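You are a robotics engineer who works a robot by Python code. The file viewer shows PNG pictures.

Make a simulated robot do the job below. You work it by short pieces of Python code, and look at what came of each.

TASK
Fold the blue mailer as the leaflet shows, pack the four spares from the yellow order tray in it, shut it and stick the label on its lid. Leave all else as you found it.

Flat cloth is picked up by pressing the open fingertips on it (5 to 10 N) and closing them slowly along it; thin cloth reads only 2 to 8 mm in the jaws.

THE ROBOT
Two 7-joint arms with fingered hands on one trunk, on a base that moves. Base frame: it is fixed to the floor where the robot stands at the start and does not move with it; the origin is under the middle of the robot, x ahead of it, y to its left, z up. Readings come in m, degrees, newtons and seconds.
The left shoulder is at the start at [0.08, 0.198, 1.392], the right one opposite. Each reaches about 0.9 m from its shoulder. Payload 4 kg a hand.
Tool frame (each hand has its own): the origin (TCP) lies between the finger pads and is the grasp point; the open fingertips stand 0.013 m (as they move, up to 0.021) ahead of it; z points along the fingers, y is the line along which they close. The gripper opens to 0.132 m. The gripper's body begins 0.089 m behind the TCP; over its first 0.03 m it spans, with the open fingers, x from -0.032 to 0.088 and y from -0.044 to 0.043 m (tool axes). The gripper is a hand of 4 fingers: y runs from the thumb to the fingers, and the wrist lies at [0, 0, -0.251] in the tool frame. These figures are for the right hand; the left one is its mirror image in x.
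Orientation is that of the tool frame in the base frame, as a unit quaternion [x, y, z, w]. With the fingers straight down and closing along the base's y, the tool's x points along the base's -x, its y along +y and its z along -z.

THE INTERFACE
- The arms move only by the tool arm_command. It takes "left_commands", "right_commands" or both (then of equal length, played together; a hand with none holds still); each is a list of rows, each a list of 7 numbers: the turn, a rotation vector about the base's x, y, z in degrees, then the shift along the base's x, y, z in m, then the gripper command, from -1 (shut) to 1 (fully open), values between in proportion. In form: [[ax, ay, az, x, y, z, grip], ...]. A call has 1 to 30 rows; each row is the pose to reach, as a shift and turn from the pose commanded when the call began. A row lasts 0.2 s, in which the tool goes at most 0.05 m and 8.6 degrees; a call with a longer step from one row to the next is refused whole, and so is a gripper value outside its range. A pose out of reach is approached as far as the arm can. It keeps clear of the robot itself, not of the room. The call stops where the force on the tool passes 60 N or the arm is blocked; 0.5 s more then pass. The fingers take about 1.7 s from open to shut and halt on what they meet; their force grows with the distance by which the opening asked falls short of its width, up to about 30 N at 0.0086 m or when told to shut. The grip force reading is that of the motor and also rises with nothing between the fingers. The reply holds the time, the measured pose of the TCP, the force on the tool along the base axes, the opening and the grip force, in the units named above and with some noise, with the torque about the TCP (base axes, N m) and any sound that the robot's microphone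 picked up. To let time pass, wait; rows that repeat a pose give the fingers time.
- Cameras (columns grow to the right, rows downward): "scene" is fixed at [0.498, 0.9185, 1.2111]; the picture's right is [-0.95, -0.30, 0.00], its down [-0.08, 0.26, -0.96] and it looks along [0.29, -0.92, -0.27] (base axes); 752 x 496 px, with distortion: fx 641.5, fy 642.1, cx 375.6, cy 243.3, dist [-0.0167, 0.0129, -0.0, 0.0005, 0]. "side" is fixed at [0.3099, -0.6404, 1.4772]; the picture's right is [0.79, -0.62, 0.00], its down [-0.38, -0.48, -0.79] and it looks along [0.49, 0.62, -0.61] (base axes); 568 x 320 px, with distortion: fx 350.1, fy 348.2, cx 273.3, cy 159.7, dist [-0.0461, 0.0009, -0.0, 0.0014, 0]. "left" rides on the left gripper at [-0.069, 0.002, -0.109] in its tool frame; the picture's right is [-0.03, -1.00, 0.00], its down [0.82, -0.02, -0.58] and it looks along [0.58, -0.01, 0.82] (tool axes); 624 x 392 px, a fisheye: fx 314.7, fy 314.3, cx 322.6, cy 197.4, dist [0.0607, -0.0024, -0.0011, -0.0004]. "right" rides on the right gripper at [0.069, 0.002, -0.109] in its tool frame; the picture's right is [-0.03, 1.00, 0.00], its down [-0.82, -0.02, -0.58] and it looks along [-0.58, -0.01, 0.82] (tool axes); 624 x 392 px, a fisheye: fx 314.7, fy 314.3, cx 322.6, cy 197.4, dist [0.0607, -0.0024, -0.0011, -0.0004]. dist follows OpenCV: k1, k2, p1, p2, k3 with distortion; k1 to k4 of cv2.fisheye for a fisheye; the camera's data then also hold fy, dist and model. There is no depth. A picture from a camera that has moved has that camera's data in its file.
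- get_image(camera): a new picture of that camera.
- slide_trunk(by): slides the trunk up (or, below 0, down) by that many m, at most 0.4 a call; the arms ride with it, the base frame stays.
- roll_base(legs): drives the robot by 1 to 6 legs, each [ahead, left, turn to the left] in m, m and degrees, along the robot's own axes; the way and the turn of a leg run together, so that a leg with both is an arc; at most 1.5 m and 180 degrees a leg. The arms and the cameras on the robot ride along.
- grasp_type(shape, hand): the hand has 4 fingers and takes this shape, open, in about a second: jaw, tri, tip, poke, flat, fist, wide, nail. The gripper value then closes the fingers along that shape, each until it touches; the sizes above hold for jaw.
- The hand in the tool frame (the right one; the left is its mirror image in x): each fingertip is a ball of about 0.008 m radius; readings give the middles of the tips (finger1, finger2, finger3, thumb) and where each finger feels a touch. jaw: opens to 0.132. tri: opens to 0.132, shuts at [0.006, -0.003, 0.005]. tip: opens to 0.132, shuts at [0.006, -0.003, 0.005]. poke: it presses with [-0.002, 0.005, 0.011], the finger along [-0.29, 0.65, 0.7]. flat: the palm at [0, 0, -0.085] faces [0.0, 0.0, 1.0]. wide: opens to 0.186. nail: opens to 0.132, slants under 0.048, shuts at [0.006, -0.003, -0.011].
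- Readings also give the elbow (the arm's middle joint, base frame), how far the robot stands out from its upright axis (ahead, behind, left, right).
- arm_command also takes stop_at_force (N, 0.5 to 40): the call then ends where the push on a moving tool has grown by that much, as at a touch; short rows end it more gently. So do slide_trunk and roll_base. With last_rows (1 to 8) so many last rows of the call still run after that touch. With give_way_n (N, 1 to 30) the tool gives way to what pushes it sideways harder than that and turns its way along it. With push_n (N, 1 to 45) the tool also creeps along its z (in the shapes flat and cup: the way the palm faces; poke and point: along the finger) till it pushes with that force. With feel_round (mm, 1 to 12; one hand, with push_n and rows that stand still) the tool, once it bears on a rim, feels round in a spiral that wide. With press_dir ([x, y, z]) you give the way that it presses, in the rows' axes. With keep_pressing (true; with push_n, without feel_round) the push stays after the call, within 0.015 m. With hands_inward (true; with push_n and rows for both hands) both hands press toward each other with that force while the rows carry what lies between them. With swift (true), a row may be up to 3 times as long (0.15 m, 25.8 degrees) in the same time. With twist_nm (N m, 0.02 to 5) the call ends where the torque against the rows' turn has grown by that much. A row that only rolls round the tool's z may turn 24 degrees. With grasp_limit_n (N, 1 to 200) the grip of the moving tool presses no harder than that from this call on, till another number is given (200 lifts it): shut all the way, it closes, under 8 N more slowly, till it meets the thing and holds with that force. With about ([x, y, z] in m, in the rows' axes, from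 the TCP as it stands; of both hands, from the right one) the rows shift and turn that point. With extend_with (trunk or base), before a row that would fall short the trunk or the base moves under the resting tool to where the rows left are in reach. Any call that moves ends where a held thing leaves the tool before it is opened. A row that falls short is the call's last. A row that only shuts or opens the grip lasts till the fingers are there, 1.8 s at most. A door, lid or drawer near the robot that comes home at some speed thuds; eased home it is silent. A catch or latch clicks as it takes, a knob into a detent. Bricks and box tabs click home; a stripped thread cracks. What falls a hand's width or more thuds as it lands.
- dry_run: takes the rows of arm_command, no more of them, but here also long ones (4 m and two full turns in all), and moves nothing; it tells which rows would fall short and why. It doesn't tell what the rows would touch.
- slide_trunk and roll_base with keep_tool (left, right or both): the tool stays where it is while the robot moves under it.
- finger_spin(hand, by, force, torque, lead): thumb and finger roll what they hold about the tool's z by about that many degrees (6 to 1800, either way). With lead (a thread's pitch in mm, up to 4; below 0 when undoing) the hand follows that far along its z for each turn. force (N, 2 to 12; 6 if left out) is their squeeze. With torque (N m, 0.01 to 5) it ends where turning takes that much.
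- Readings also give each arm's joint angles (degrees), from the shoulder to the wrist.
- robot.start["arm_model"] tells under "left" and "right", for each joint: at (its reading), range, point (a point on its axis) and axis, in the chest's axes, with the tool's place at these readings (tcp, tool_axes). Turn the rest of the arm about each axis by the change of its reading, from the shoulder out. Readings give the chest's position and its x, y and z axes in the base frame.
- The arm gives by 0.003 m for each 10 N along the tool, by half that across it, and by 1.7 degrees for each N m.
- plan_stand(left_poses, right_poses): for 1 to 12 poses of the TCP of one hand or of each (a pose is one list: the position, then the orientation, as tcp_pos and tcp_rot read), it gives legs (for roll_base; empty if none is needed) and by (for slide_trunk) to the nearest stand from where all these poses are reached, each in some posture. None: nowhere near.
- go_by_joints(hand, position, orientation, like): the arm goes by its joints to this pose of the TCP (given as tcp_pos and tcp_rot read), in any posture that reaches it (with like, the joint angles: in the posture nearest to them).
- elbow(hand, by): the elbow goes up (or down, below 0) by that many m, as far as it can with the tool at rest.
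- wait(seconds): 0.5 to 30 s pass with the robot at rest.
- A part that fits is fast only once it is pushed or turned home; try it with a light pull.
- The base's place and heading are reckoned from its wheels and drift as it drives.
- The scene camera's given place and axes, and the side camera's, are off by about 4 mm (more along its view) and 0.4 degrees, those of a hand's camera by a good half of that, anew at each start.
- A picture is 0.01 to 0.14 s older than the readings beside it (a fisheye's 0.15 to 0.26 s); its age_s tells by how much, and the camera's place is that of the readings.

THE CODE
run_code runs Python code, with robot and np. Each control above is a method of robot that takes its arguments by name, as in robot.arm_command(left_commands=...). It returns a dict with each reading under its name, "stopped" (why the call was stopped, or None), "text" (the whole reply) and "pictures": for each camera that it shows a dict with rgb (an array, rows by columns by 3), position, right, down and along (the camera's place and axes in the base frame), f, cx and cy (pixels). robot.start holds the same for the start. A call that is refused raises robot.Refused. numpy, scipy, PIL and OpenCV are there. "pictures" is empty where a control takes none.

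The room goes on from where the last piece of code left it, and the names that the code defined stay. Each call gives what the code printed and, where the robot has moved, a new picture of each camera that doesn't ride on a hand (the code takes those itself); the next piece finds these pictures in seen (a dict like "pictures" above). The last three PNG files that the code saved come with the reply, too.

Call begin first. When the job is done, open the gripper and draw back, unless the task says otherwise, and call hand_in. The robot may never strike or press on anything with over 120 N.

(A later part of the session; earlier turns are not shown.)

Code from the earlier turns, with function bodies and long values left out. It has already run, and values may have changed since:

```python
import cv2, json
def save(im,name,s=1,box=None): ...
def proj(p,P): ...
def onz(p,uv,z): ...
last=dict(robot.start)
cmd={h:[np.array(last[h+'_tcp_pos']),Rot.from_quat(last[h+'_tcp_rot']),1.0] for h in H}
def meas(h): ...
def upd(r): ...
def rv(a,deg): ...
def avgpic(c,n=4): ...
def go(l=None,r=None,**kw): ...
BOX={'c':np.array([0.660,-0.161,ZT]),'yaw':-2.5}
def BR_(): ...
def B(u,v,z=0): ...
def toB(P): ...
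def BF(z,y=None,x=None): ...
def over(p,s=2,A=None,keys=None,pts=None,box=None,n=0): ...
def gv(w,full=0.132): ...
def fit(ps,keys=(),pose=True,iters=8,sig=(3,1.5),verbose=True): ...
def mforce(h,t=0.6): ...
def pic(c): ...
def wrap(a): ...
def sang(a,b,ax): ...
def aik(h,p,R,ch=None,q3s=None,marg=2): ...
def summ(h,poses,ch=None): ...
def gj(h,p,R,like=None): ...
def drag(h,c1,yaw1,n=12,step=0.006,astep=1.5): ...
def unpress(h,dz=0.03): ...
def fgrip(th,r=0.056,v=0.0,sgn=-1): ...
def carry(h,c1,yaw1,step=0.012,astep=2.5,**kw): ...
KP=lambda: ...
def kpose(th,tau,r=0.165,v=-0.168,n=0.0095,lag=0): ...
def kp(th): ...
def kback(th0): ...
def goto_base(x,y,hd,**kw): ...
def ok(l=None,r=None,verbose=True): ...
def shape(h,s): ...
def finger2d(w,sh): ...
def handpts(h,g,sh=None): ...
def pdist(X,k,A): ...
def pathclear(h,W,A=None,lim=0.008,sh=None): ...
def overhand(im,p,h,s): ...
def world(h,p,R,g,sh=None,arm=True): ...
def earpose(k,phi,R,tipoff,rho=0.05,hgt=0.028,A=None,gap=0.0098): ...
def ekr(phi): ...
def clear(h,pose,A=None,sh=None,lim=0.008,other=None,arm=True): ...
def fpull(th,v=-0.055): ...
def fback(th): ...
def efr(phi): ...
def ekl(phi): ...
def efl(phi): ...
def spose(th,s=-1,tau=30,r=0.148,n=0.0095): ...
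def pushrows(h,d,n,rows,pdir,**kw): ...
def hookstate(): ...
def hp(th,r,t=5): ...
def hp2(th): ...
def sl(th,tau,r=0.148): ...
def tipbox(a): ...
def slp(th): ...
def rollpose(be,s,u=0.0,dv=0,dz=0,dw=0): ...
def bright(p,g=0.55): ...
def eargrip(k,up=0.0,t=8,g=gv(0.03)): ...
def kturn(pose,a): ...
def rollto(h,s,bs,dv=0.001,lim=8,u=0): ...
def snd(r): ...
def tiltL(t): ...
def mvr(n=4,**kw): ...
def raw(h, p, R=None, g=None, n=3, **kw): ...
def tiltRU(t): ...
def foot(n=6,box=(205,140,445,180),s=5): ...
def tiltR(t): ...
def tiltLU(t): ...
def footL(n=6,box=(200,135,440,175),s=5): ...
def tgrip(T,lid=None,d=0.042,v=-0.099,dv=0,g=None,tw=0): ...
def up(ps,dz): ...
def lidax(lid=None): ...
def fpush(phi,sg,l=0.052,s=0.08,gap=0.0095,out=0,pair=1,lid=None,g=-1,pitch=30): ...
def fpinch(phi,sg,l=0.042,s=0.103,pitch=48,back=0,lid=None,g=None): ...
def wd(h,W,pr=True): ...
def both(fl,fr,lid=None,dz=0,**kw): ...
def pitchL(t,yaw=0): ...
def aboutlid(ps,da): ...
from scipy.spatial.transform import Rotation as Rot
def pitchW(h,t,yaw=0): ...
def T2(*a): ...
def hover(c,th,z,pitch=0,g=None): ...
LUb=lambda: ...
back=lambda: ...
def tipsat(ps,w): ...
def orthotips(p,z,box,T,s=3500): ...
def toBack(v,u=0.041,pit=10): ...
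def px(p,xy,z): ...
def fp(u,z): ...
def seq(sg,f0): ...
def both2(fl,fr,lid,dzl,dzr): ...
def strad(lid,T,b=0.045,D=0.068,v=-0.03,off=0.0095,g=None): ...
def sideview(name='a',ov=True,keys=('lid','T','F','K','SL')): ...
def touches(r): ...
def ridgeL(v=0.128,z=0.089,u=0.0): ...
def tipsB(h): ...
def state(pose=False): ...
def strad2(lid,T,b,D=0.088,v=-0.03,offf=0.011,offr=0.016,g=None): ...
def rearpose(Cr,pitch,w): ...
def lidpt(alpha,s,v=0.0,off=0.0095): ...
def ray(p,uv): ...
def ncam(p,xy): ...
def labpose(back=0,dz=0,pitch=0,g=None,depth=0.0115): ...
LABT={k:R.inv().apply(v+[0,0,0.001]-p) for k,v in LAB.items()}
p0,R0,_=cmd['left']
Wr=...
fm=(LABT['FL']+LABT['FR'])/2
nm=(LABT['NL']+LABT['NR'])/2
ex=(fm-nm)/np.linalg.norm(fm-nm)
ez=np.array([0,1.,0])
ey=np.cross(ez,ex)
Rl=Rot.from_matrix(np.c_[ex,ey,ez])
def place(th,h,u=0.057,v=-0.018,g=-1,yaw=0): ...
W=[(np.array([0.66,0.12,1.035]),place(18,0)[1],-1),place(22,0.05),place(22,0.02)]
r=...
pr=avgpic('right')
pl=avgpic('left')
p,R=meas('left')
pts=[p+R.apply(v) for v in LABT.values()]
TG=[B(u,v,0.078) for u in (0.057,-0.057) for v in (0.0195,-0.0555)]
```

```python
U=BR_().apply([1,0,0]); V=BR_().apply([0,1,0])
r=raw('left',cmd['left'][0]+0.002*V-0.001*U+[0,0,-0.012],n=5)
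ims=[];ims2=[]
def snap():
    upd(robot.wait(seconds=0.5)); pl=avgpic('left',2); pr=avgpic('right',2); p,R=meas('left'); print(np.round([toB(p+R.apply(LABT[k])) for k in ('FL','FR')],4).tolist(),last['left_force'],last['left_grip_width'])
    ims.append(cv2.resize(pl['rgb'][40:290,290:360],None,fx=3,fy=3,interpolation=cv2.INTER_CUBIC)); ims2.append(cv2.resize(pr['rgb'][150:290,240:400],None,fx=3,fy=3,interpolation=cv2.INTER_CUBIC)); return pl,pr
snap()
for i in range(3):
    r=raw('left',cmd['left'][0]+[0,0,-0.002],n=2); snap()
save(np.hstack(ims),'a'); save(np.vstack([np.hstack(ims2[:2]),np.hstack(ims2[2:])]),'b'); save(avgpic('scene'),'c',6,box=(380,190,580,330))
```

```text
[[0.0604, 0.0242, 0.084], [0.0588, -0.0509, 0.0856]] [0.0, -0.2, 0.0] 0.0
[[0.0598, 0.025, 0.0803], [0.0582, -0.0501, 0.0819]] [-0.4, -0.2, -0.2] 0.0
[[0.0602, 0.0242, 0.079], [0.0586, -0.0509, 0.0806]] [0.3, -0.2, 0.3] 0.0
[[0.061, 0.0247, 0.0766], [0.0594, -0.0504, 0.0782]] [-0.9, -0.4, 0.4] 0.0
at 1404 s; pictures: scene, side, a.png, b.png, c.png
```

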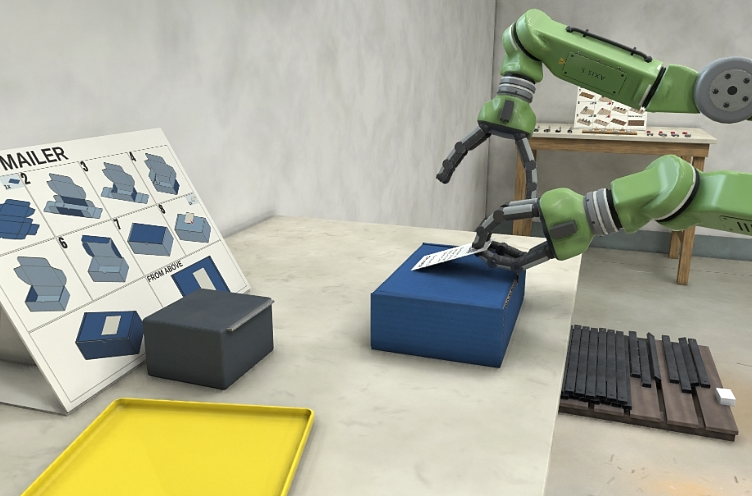

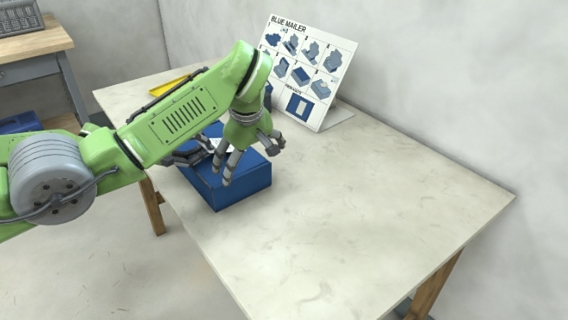

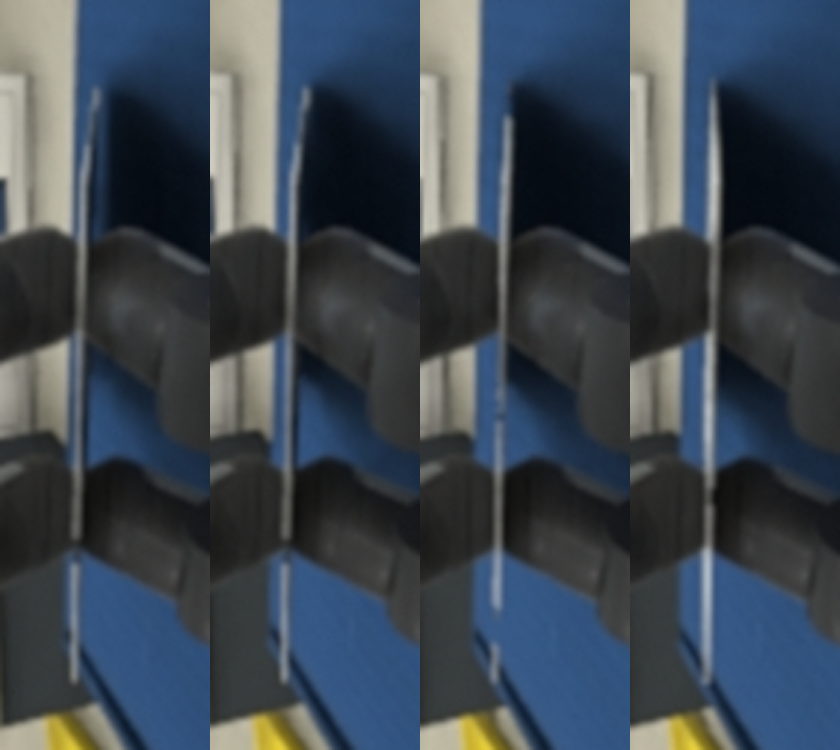

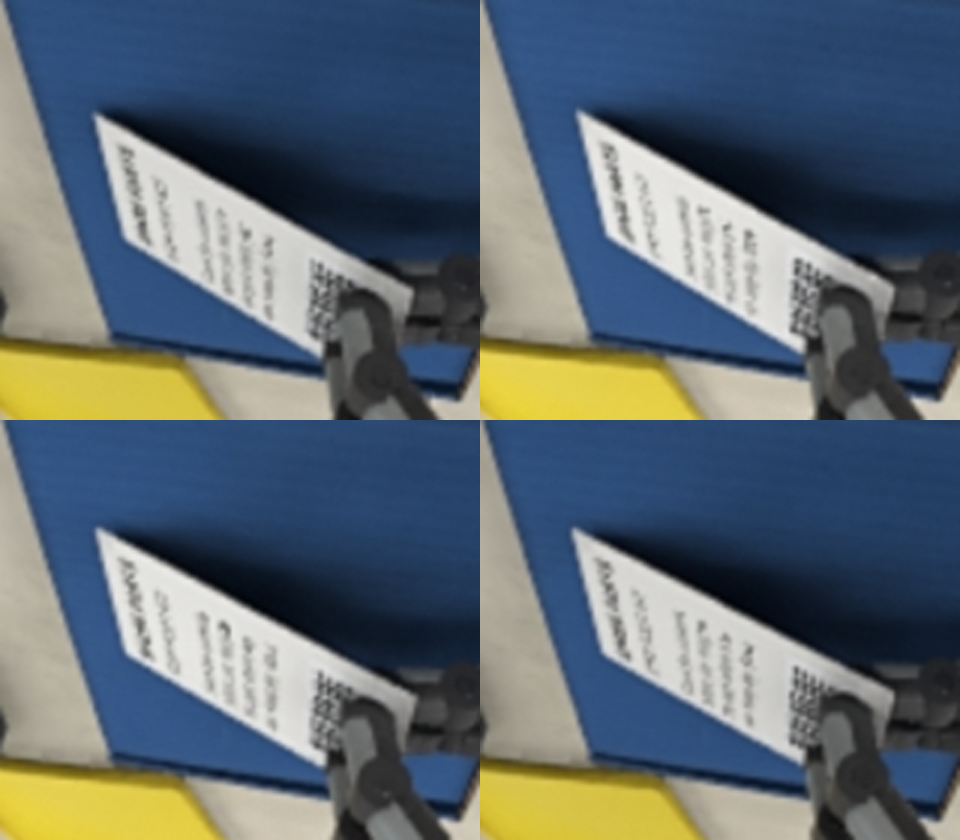

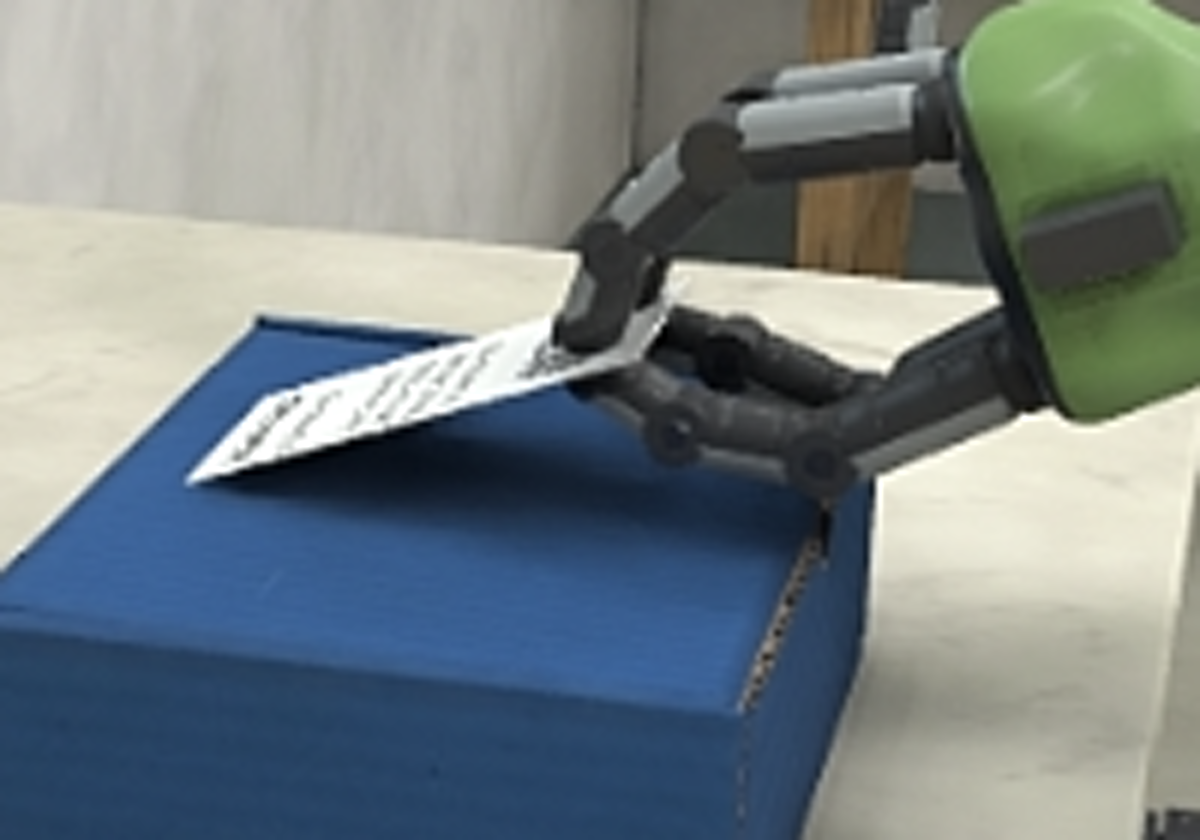

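```python
ims=[];ims2=[]
pl,pr=snap()
print([np.round(toB(onz(pr,q,0.85+0.0785)),4) for q in ((272.0,185.7),(282.3,227.3))])
gl=gv(0.010)
r=raw('left',cmd['left'][0]+[0,0,0.001],g=gl,n=3,grasp_limit_n=200); print(snd(r),touches(r)); snap()
zt=cmd['left'][1].apply([0,0,1])
r=raw('left',cmd['left'][0]-0.005*U,n=1); print(snd(r),touches(r)); pl,pr=snap()
save(np.hstack(ims),'a'); save(np.hstack(ims2),'b'); save(avgpic('scene'),'c',6,box=(380,190,580,330))
```

```text
[[0.0609, 0.0247, 0.0764], [0.0594, -0.0504, 0.0781]] [-0.5, 0.2, 0.6] 0.0
[array([ 0.0605, -0.0493,  0.0785]), array([0.0599, 0.0241, 0.0785])]
[] []
[[0.0608, 0.0245, 0.0762], [0.0593, -0.0506, 0.078]] [0.0, -0.1, -1.3] 0.0098
[] []
[[0.056, 0.0244, 0.079], [0.0548, -0.0507, 0.0806]] [0.2, 0.8, 0.0] 0.0098
at 1408 s; pictures: scene, side, a.png, b.png, c.png
```

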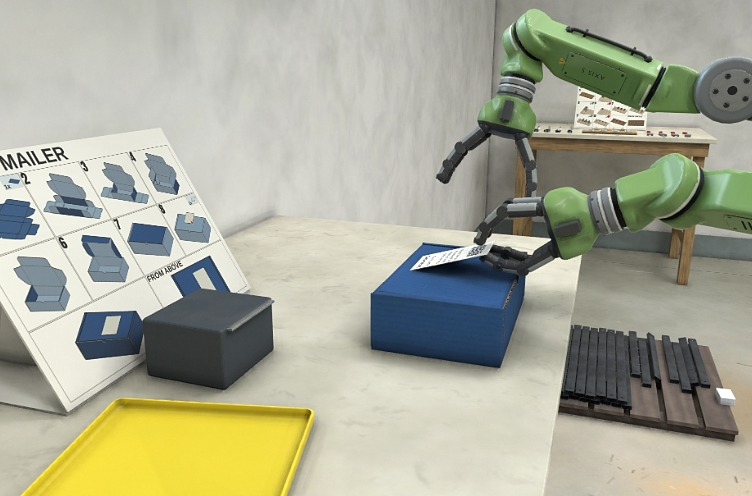

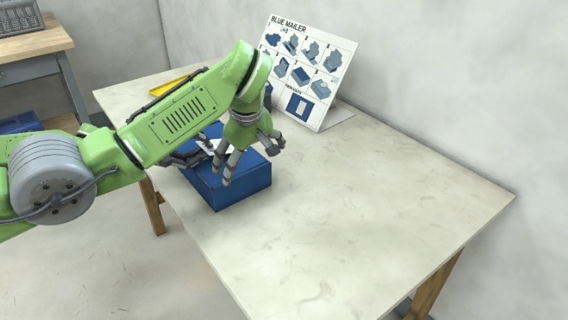

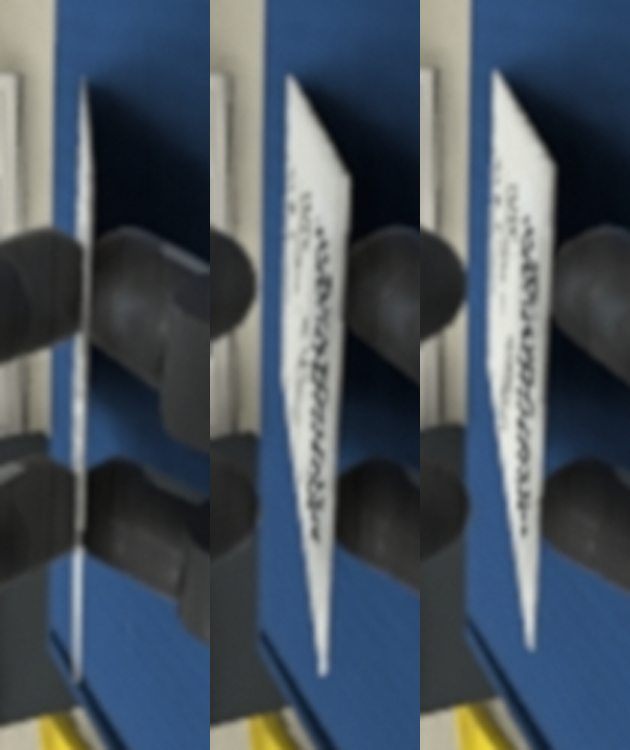

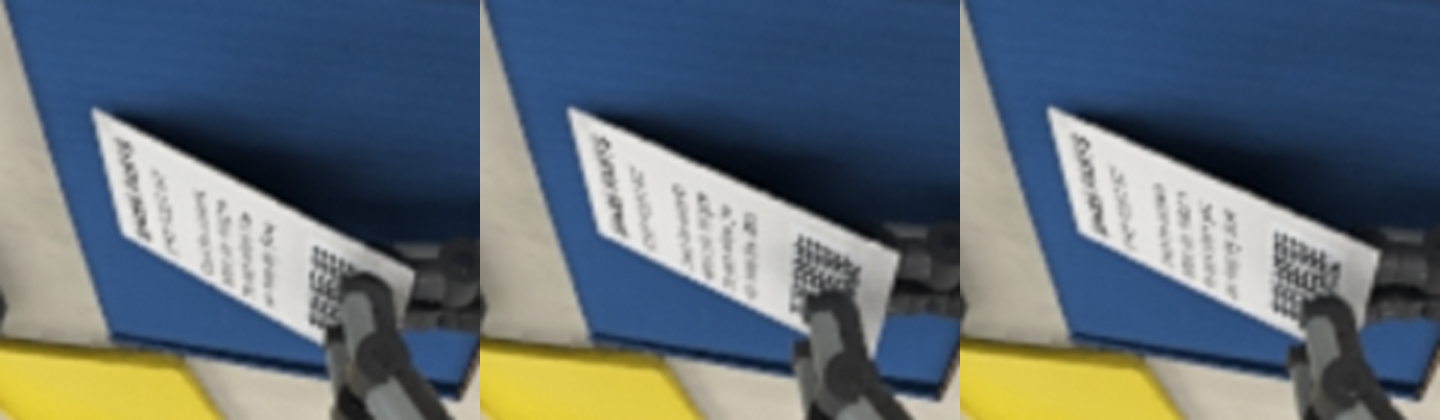

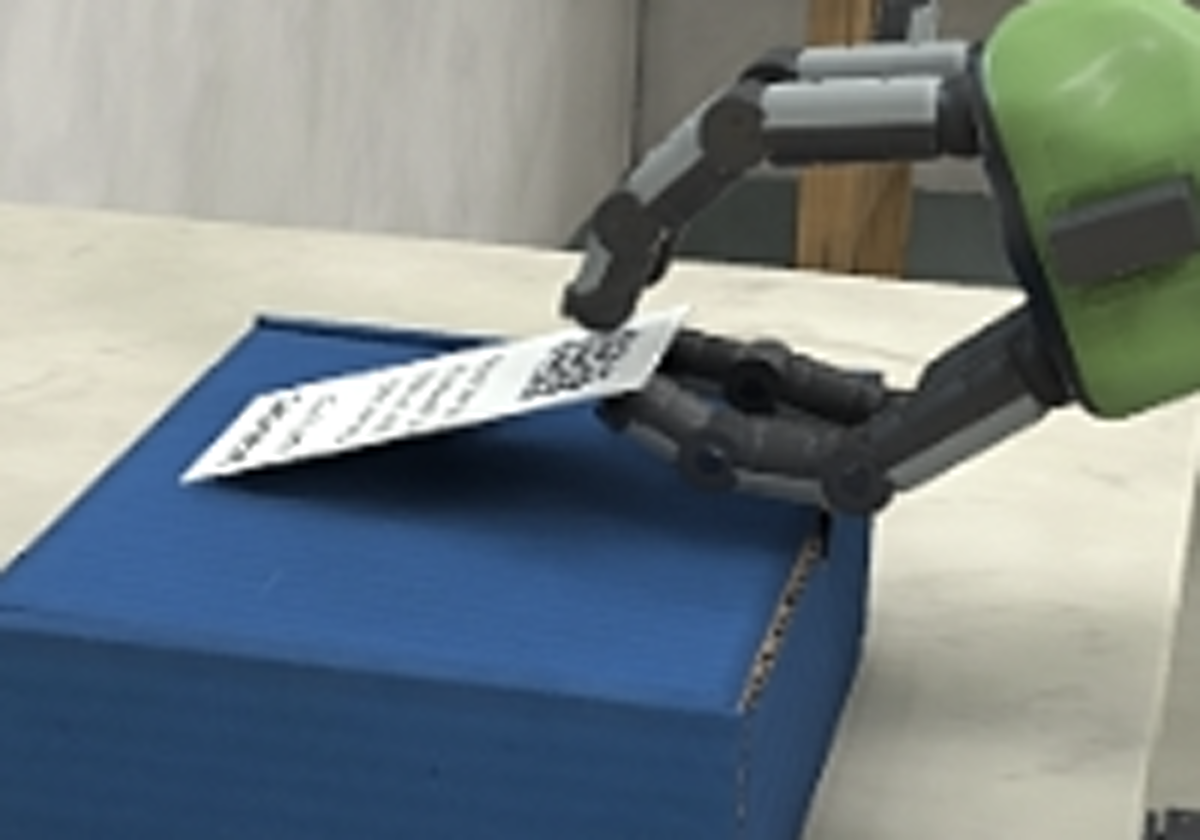

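```python
ims=[];ims2=[]
r=raw('left',cmd['left'][0]-0.008*U+[0,0,-0.002],n=1); print(snd(r),touches(r)); snap()
r=raw('left',cmd['left'][0]-0.018*U,n=1); print(snd(r),touches(r),last['left_joint angles']); pl,pr=snap()
save(pr,'a',3,box=(180,40,560,380)); save(pl,'b',1.5); save(avgpic('scene'),'c',6,box=(380,190,580,330))
```

```text
[] []
[[0.0479, 0.0262, 0.0762], [0.0468, -0.0489, 0.0778]] [0.7, -0.4, 0.1] 0.0098
[] [] [-30.4, -44.4, 82.5, 53.1, -35.8, -39.3, 63.0]
[[0.0288, 0.0251, 0.0756], [0.0277, -0.0501, 0.0772]] [-0.4, 0.5, -0.2] 0.0098
at 1411 s; pictures: scene, side, a.png, b.png, c.png
```

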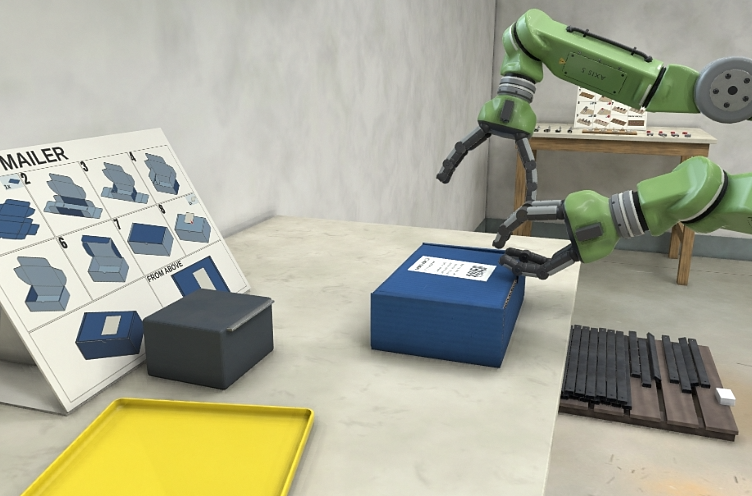

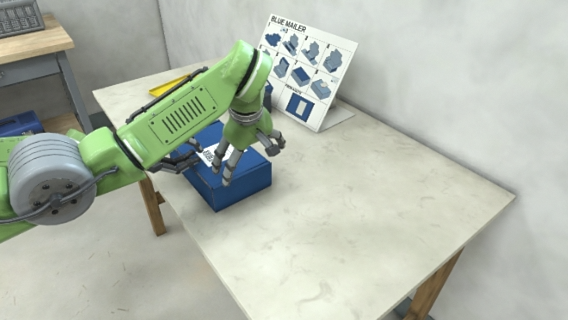

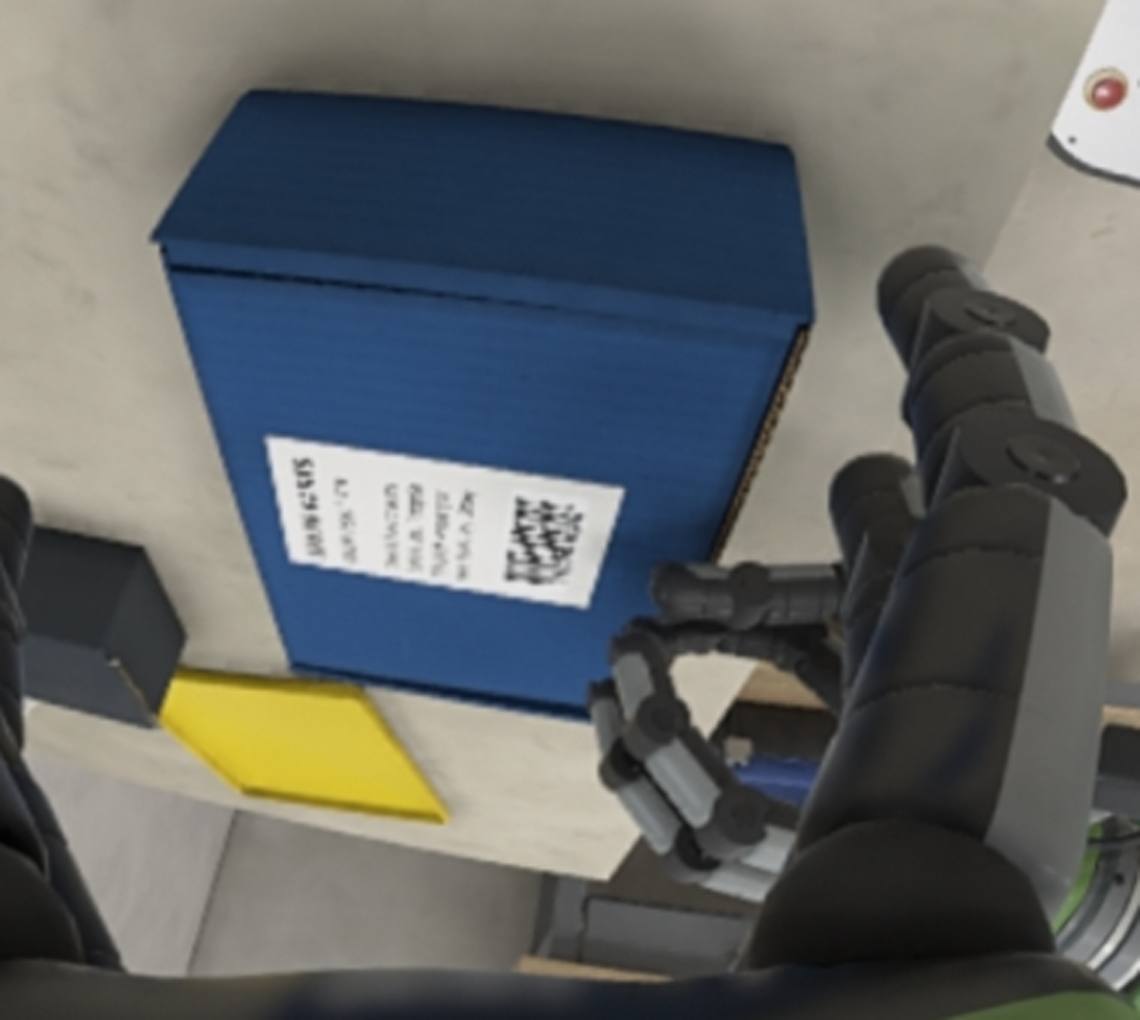

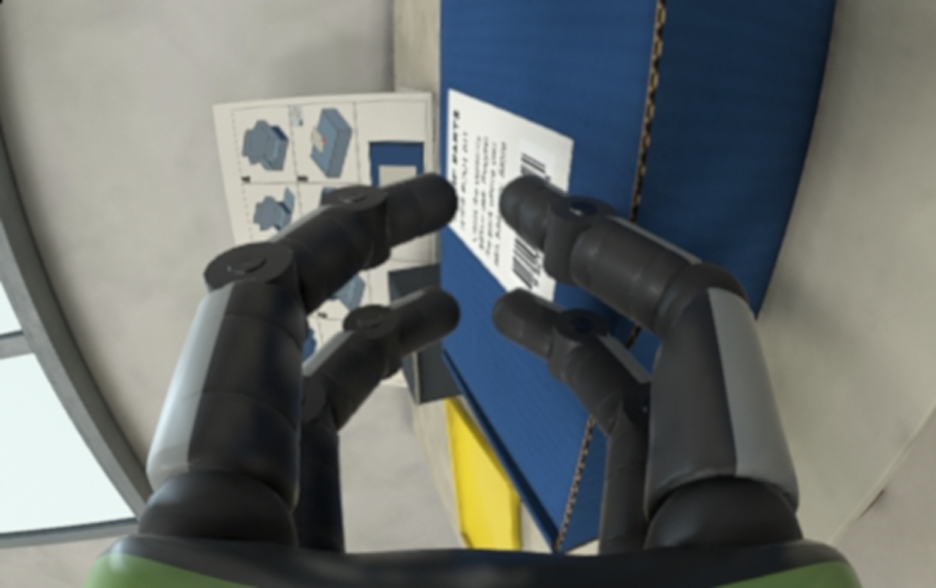

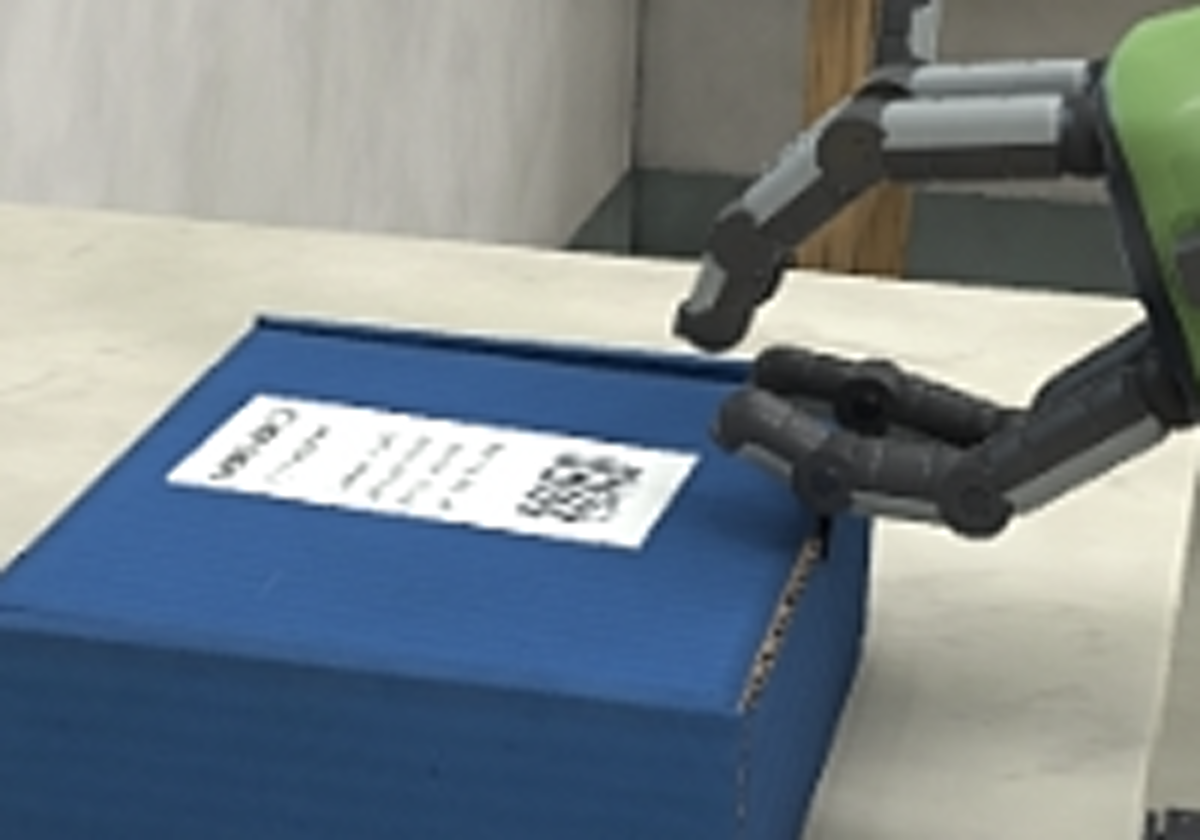

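```python
p0,R0,_=cmd['left']
W=[(p0+[0.01,0.02,0.05],rv('y',8)*R0,gl),(np.array([0.63,0.22,1.04]),rv('y',22)*R0,gl),(np.array([0.66,0.30,1.05]),rv('y',30)*R0,gl)]
wd('left',W); r=go(l=W,step=0.015,astep=4); print(last['left_joint angles'])
Wr=[(B(0.0,-0.06,0.19),BF((0.25,0.0,-0.97),y=(-0.97,0,-0.25)),1)]
wd('right',Wr); r=go(r=Wr,step=0.02); upd(robot.wait(seconds=0.6)); pr2=avgpic('right'); print(last['right_joint angles'])
def orthoB(p,z,s=3000,U_=0.11,V_=0.15):
    us=np.arange(U_,-U_,-1/s); vs=np.arange(V_,-V_,-1/s); X,Y=np.meshgrid(us,vs,indexing='ij')
    P3=BOX['c']+BR_().apply(np.c_[X.ravel(),Y.ravel(),np.full(X.size,z)]); uv=proj(p,P3).astype(np.float32)
    im=cv2.remap(np.ascontiguousarray(p['rgb']),uv[:,0].reshape(X.shape),uv[:,1].reshape(X.shape),cv2.INTER_CUBIC); return im
def labmeas(p,z=0.078):
    im=orthoB(p,z); m=(im.min(2)>110).astype(np.uint8); m[:,:150]=0; m[:,750:]=0; m[:90]=0; m[570:]=0
    cs,_=cv2.findContours(m,cv2.RETR_EXTERNAL,cv2.CHAIN_APPROX_NONE); c=max(cs,key=cv2.contourArea); (cx,cy),(w,h),an=cv2.minAreaRect(c)
    print('label centre u %.4f v %.4f size %.4f %.4f ang %.1f'%(0.11-cy/3000,0.15-cx/3000,w/3000,h/3000,an)); return im
im=labmeas(pr2); im=(255*(im/255.)**0.7).astype(np.uint8); save(im,'a',1.3); save(pr2,'b',2)
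```

```text
left wrist horiz min 0.324 end 0.433, dist max 0.439, dz -0.23..-0.07
t=1416.3 stop=None
  left p=[0.6647, 0.3031, 1.0475] F=[0.3, -0.6, 0.3] w=0.0099 gf=0.0
  # left joints allow a turn about the tool's z of: [200.0, -160.0]
  # stops so far: 2
[16.8, -10.9, 92.0, 30.8, 43.1, -91.6, 11.1]
right wrist horiz min 0.519 end 0.539, dist max 0.541, dz -0.06..-0.04
t=1418.5 stop=None
  right p=[0.6544, -0.0305, 1.0388] F=[0.0, 1.2, 0.1] w=0.1299 gf=0.1
  # right joints allow a turn about the tool's z of: [300.0, -60.0]
  # stops so far: 2
[-17.4, 25.2, 62.5, 25.0, 37.9, -121.7, -122.5]
label centre u 0.0107 v -0.0048 size 0.0767 0.1154 ang 1.5
at 1419 s; pictures: scene, side, a.png, b.png
```

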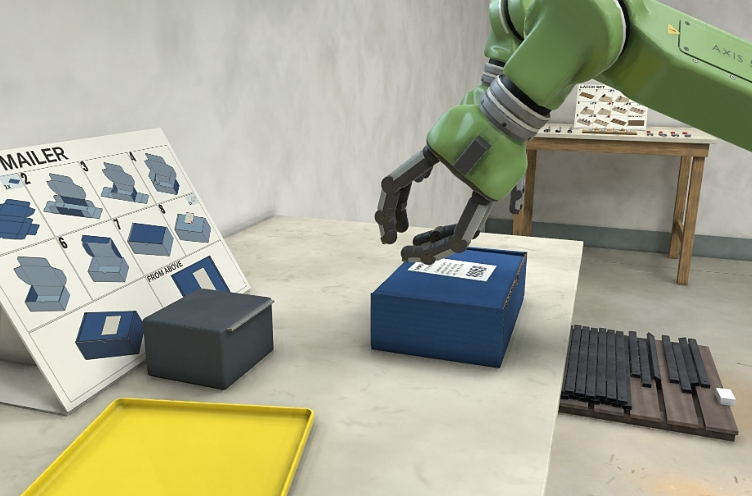

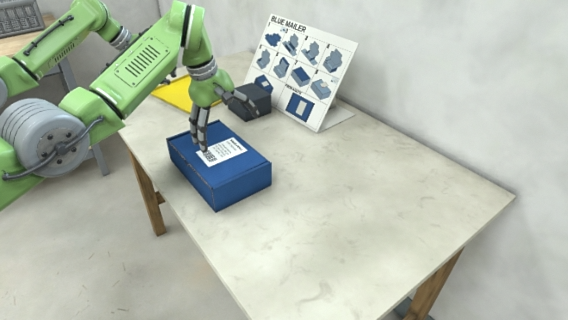

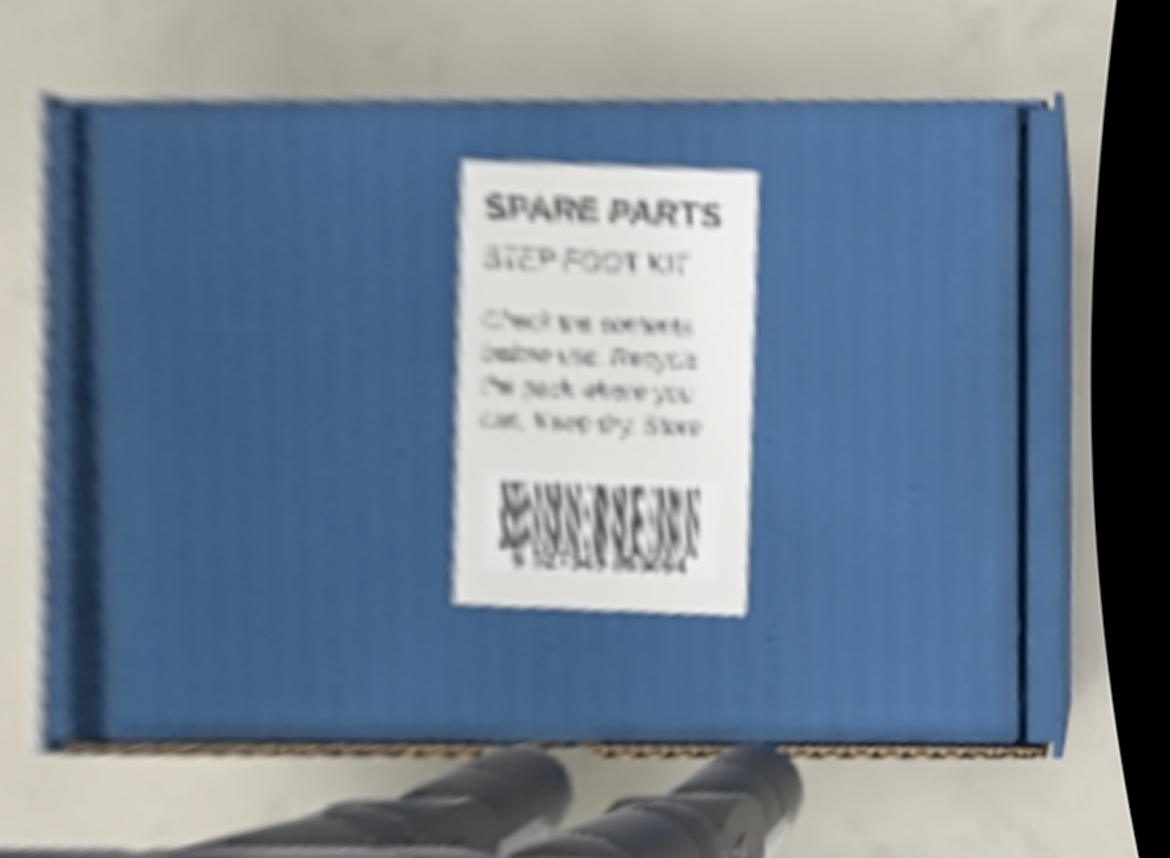

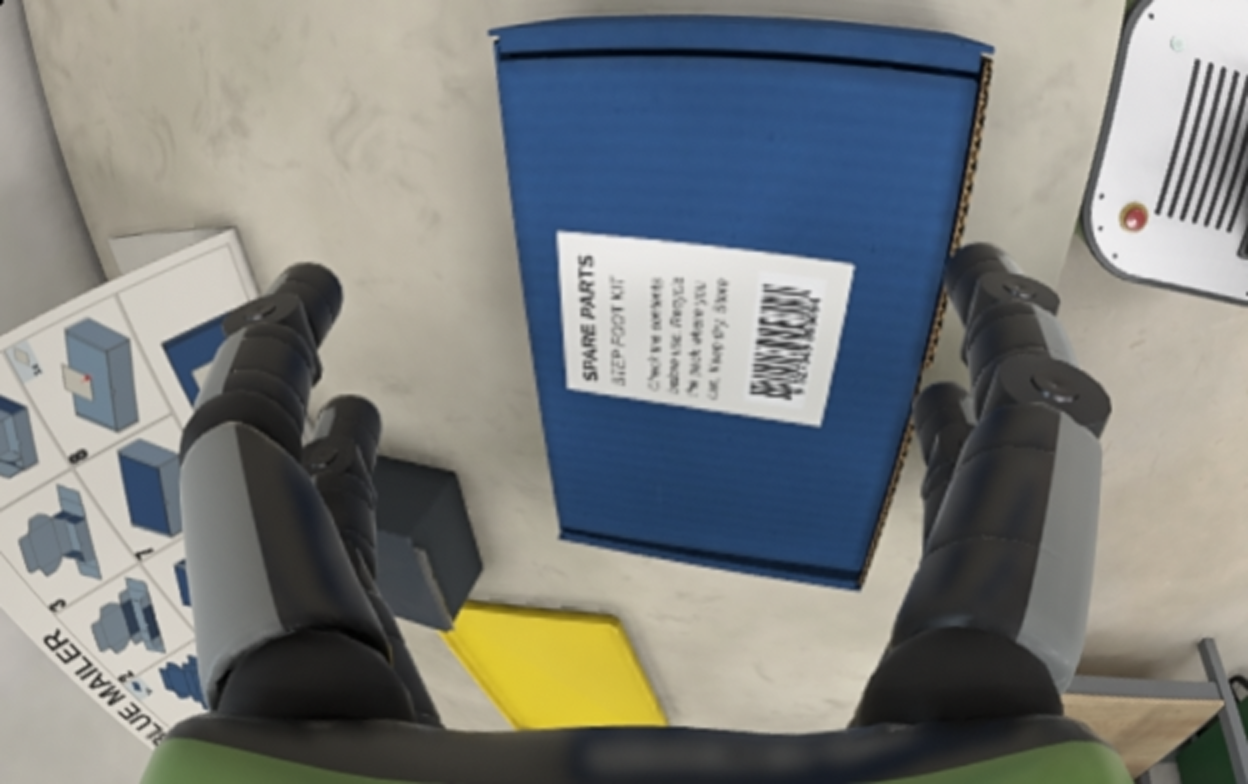

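```python
BOX['c']=B(0.0003,0.0077,0)
r=go(l=(np.array([0.64,0.36,1.07]),cmd['left'][1],1),step=0.02,quiet=True)
r=goto_base(0.10,0.04,-2.5)
def rearopen(u,v,z,pitch=-5,w=0.132):
    a=np.radians(pitch); R=BF((np.sin(a),0,-np.cos(a)),x=(0,-1,0)); return (B(u,v,z)-R.apply([0,-(w/2+0.008),0.005]),R,gv(w) if w<0.13 else 1)
W=[rearopen(0.078,-0.05,0.19,0)]
wd('right',W); r=go(r=W,step=0.02); upd(robot.wait(seconds=0.6)); pr2=avgpic('right')
im=labmeas(pr2); im=(255*(im/255.)**0.7).astype(np.uint8)
cv2.rectangle(im,(int((0.15-0.128)*3000),int((0.11-0.085)*3000)),(int((0.15+0.128)*3000),int((0.11+0.085)*3000)),(255,255,0),1)
save(im,'a',1.3); save(pr2,'b',1.5); print(last['right_joint angles'])
```

```text
t=1422.6 stop=None
  left p=[0.7475, 0.3695, 1.0683] F=[-0.7, 0.0, 0.2] w=0.1312 gf=0.1
  right p=[0.7595, -0.0235, 1.0386] F=[0.4, -0.3, -0.1] w=0.1299 gf=0.1
  # stops so far: 2
[0.101, 0.0401, -2.7] [0.1079, 0.0404, 1.32]
right wrist horiz min 0.505 end 0.505, dist max 0.533, dz -0.04..-0.02
t=1424.9 stop=None
  right p=[0.6587, -0.0127, 1.0456] F=[0.7, -0.1, 1.1] w=0.1299 gf=0.1
  # right joints allow a turn about the tool's z of: [280.0, -80.0]
  # stops so far: 2
label centre u 0.0100 v -0.0151 size 0.0757 0.1135 ang 1.5
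[-19.6, 16.1, 84.0, 10.4, 55.8, -142.5, -105.2]
at 1426 s; pictures: scene, side, a.png, b.png
```

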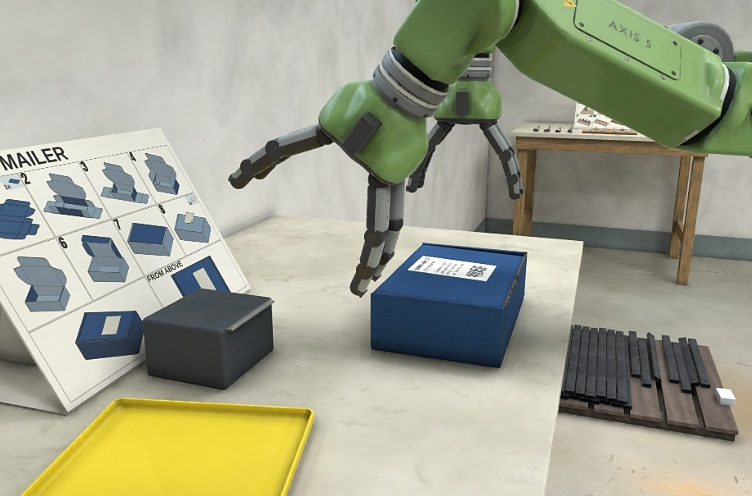

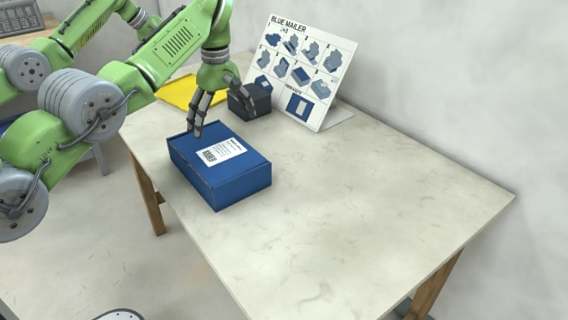

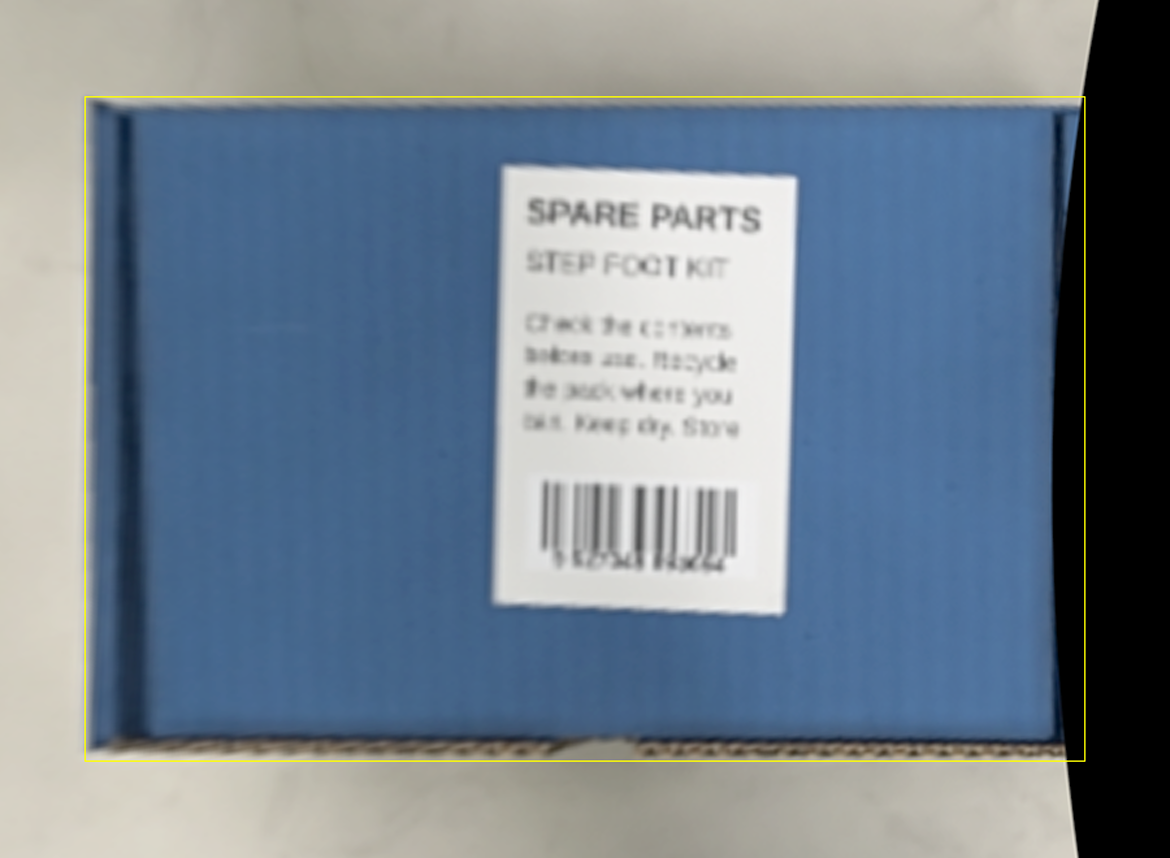

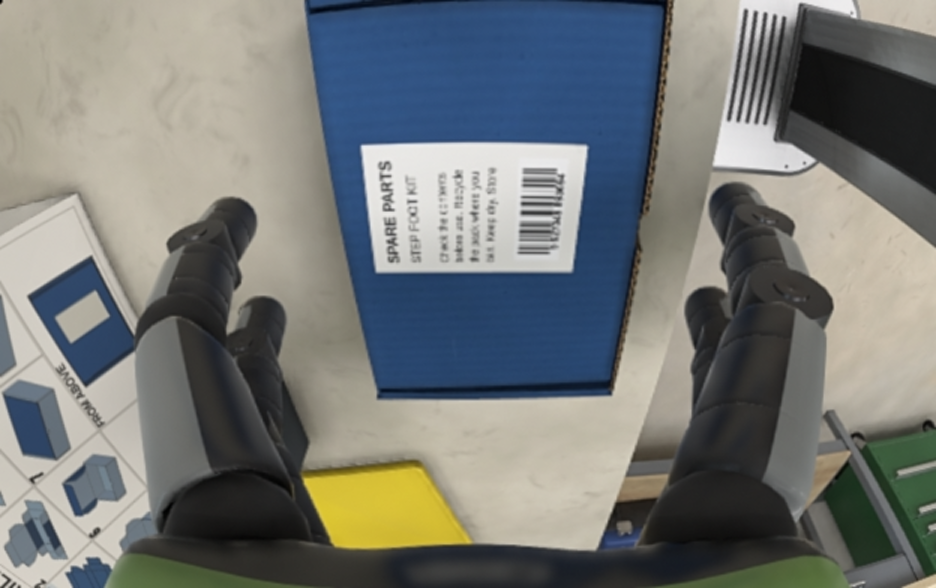

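```python
W=[rearopen(0.0745,-0.015,0.11,-4),rearopen(0.0745,-0.015,0.094,-4)]
wd('right',W); r=go(r=W,step=0.012,quiet=True); print(tipsB('right'),last['right_joint angles'])
for i in range(10):
    r=raw('right',cmd['right'][0]+[0,0,-0.001],n=2); t=touches(r); print(tipsB('right')[2:].mean(0),last['right_force'],t)
    if t: break
upd(robot.wait(seconds=0.5)); print(last['right_mean force'],touches(last))
pr2=avgpic('right'); save(pr2,'a',2)
```

```text
right wrist horiz min 0.510 end 0.533, dist max 0.545, dz -0.12..-0.04
[[-0.0747 -0.0302  0.1034]
 [-0.0751  0.0058  0.1049]
 [ 0.072   0.0052  0.0935]
 [ 0.0729 -0.0298  0.0925]] [-22.7, 19.3, 67.0, 13.8, 49.4, -130.9, -110.0]
[ 0.0748 -0.0135  0.0933] [-0.5, 0.1, 0.1] []
[ 0.0738 -0.0137  0.0915] [-0.5, 0.1, -0.3] []
[ 0.0734 -0.0144  0.091 ] [-0.4, 0.5, 0.4] []
[ 0.0731 -0.0133  0.0892] [0.8, -0.1, -0.1] []
[ 0.0742 -0.0139  0.0879] [0.1, -1.0, 0.2] []
[ 0.0733 -0.0151  0.0872] [-0.7, -0.4, 0.3] ['right_touch: [-, -, [-0.0182, -0.0749, 0.0125], -]']
[0.17, 0.2, 0.69] ['right_touch: [-, -, [-0.0174, -0.0758, 0.0134], -]']
at 1432 s; pictures: scene, side, a.png
```

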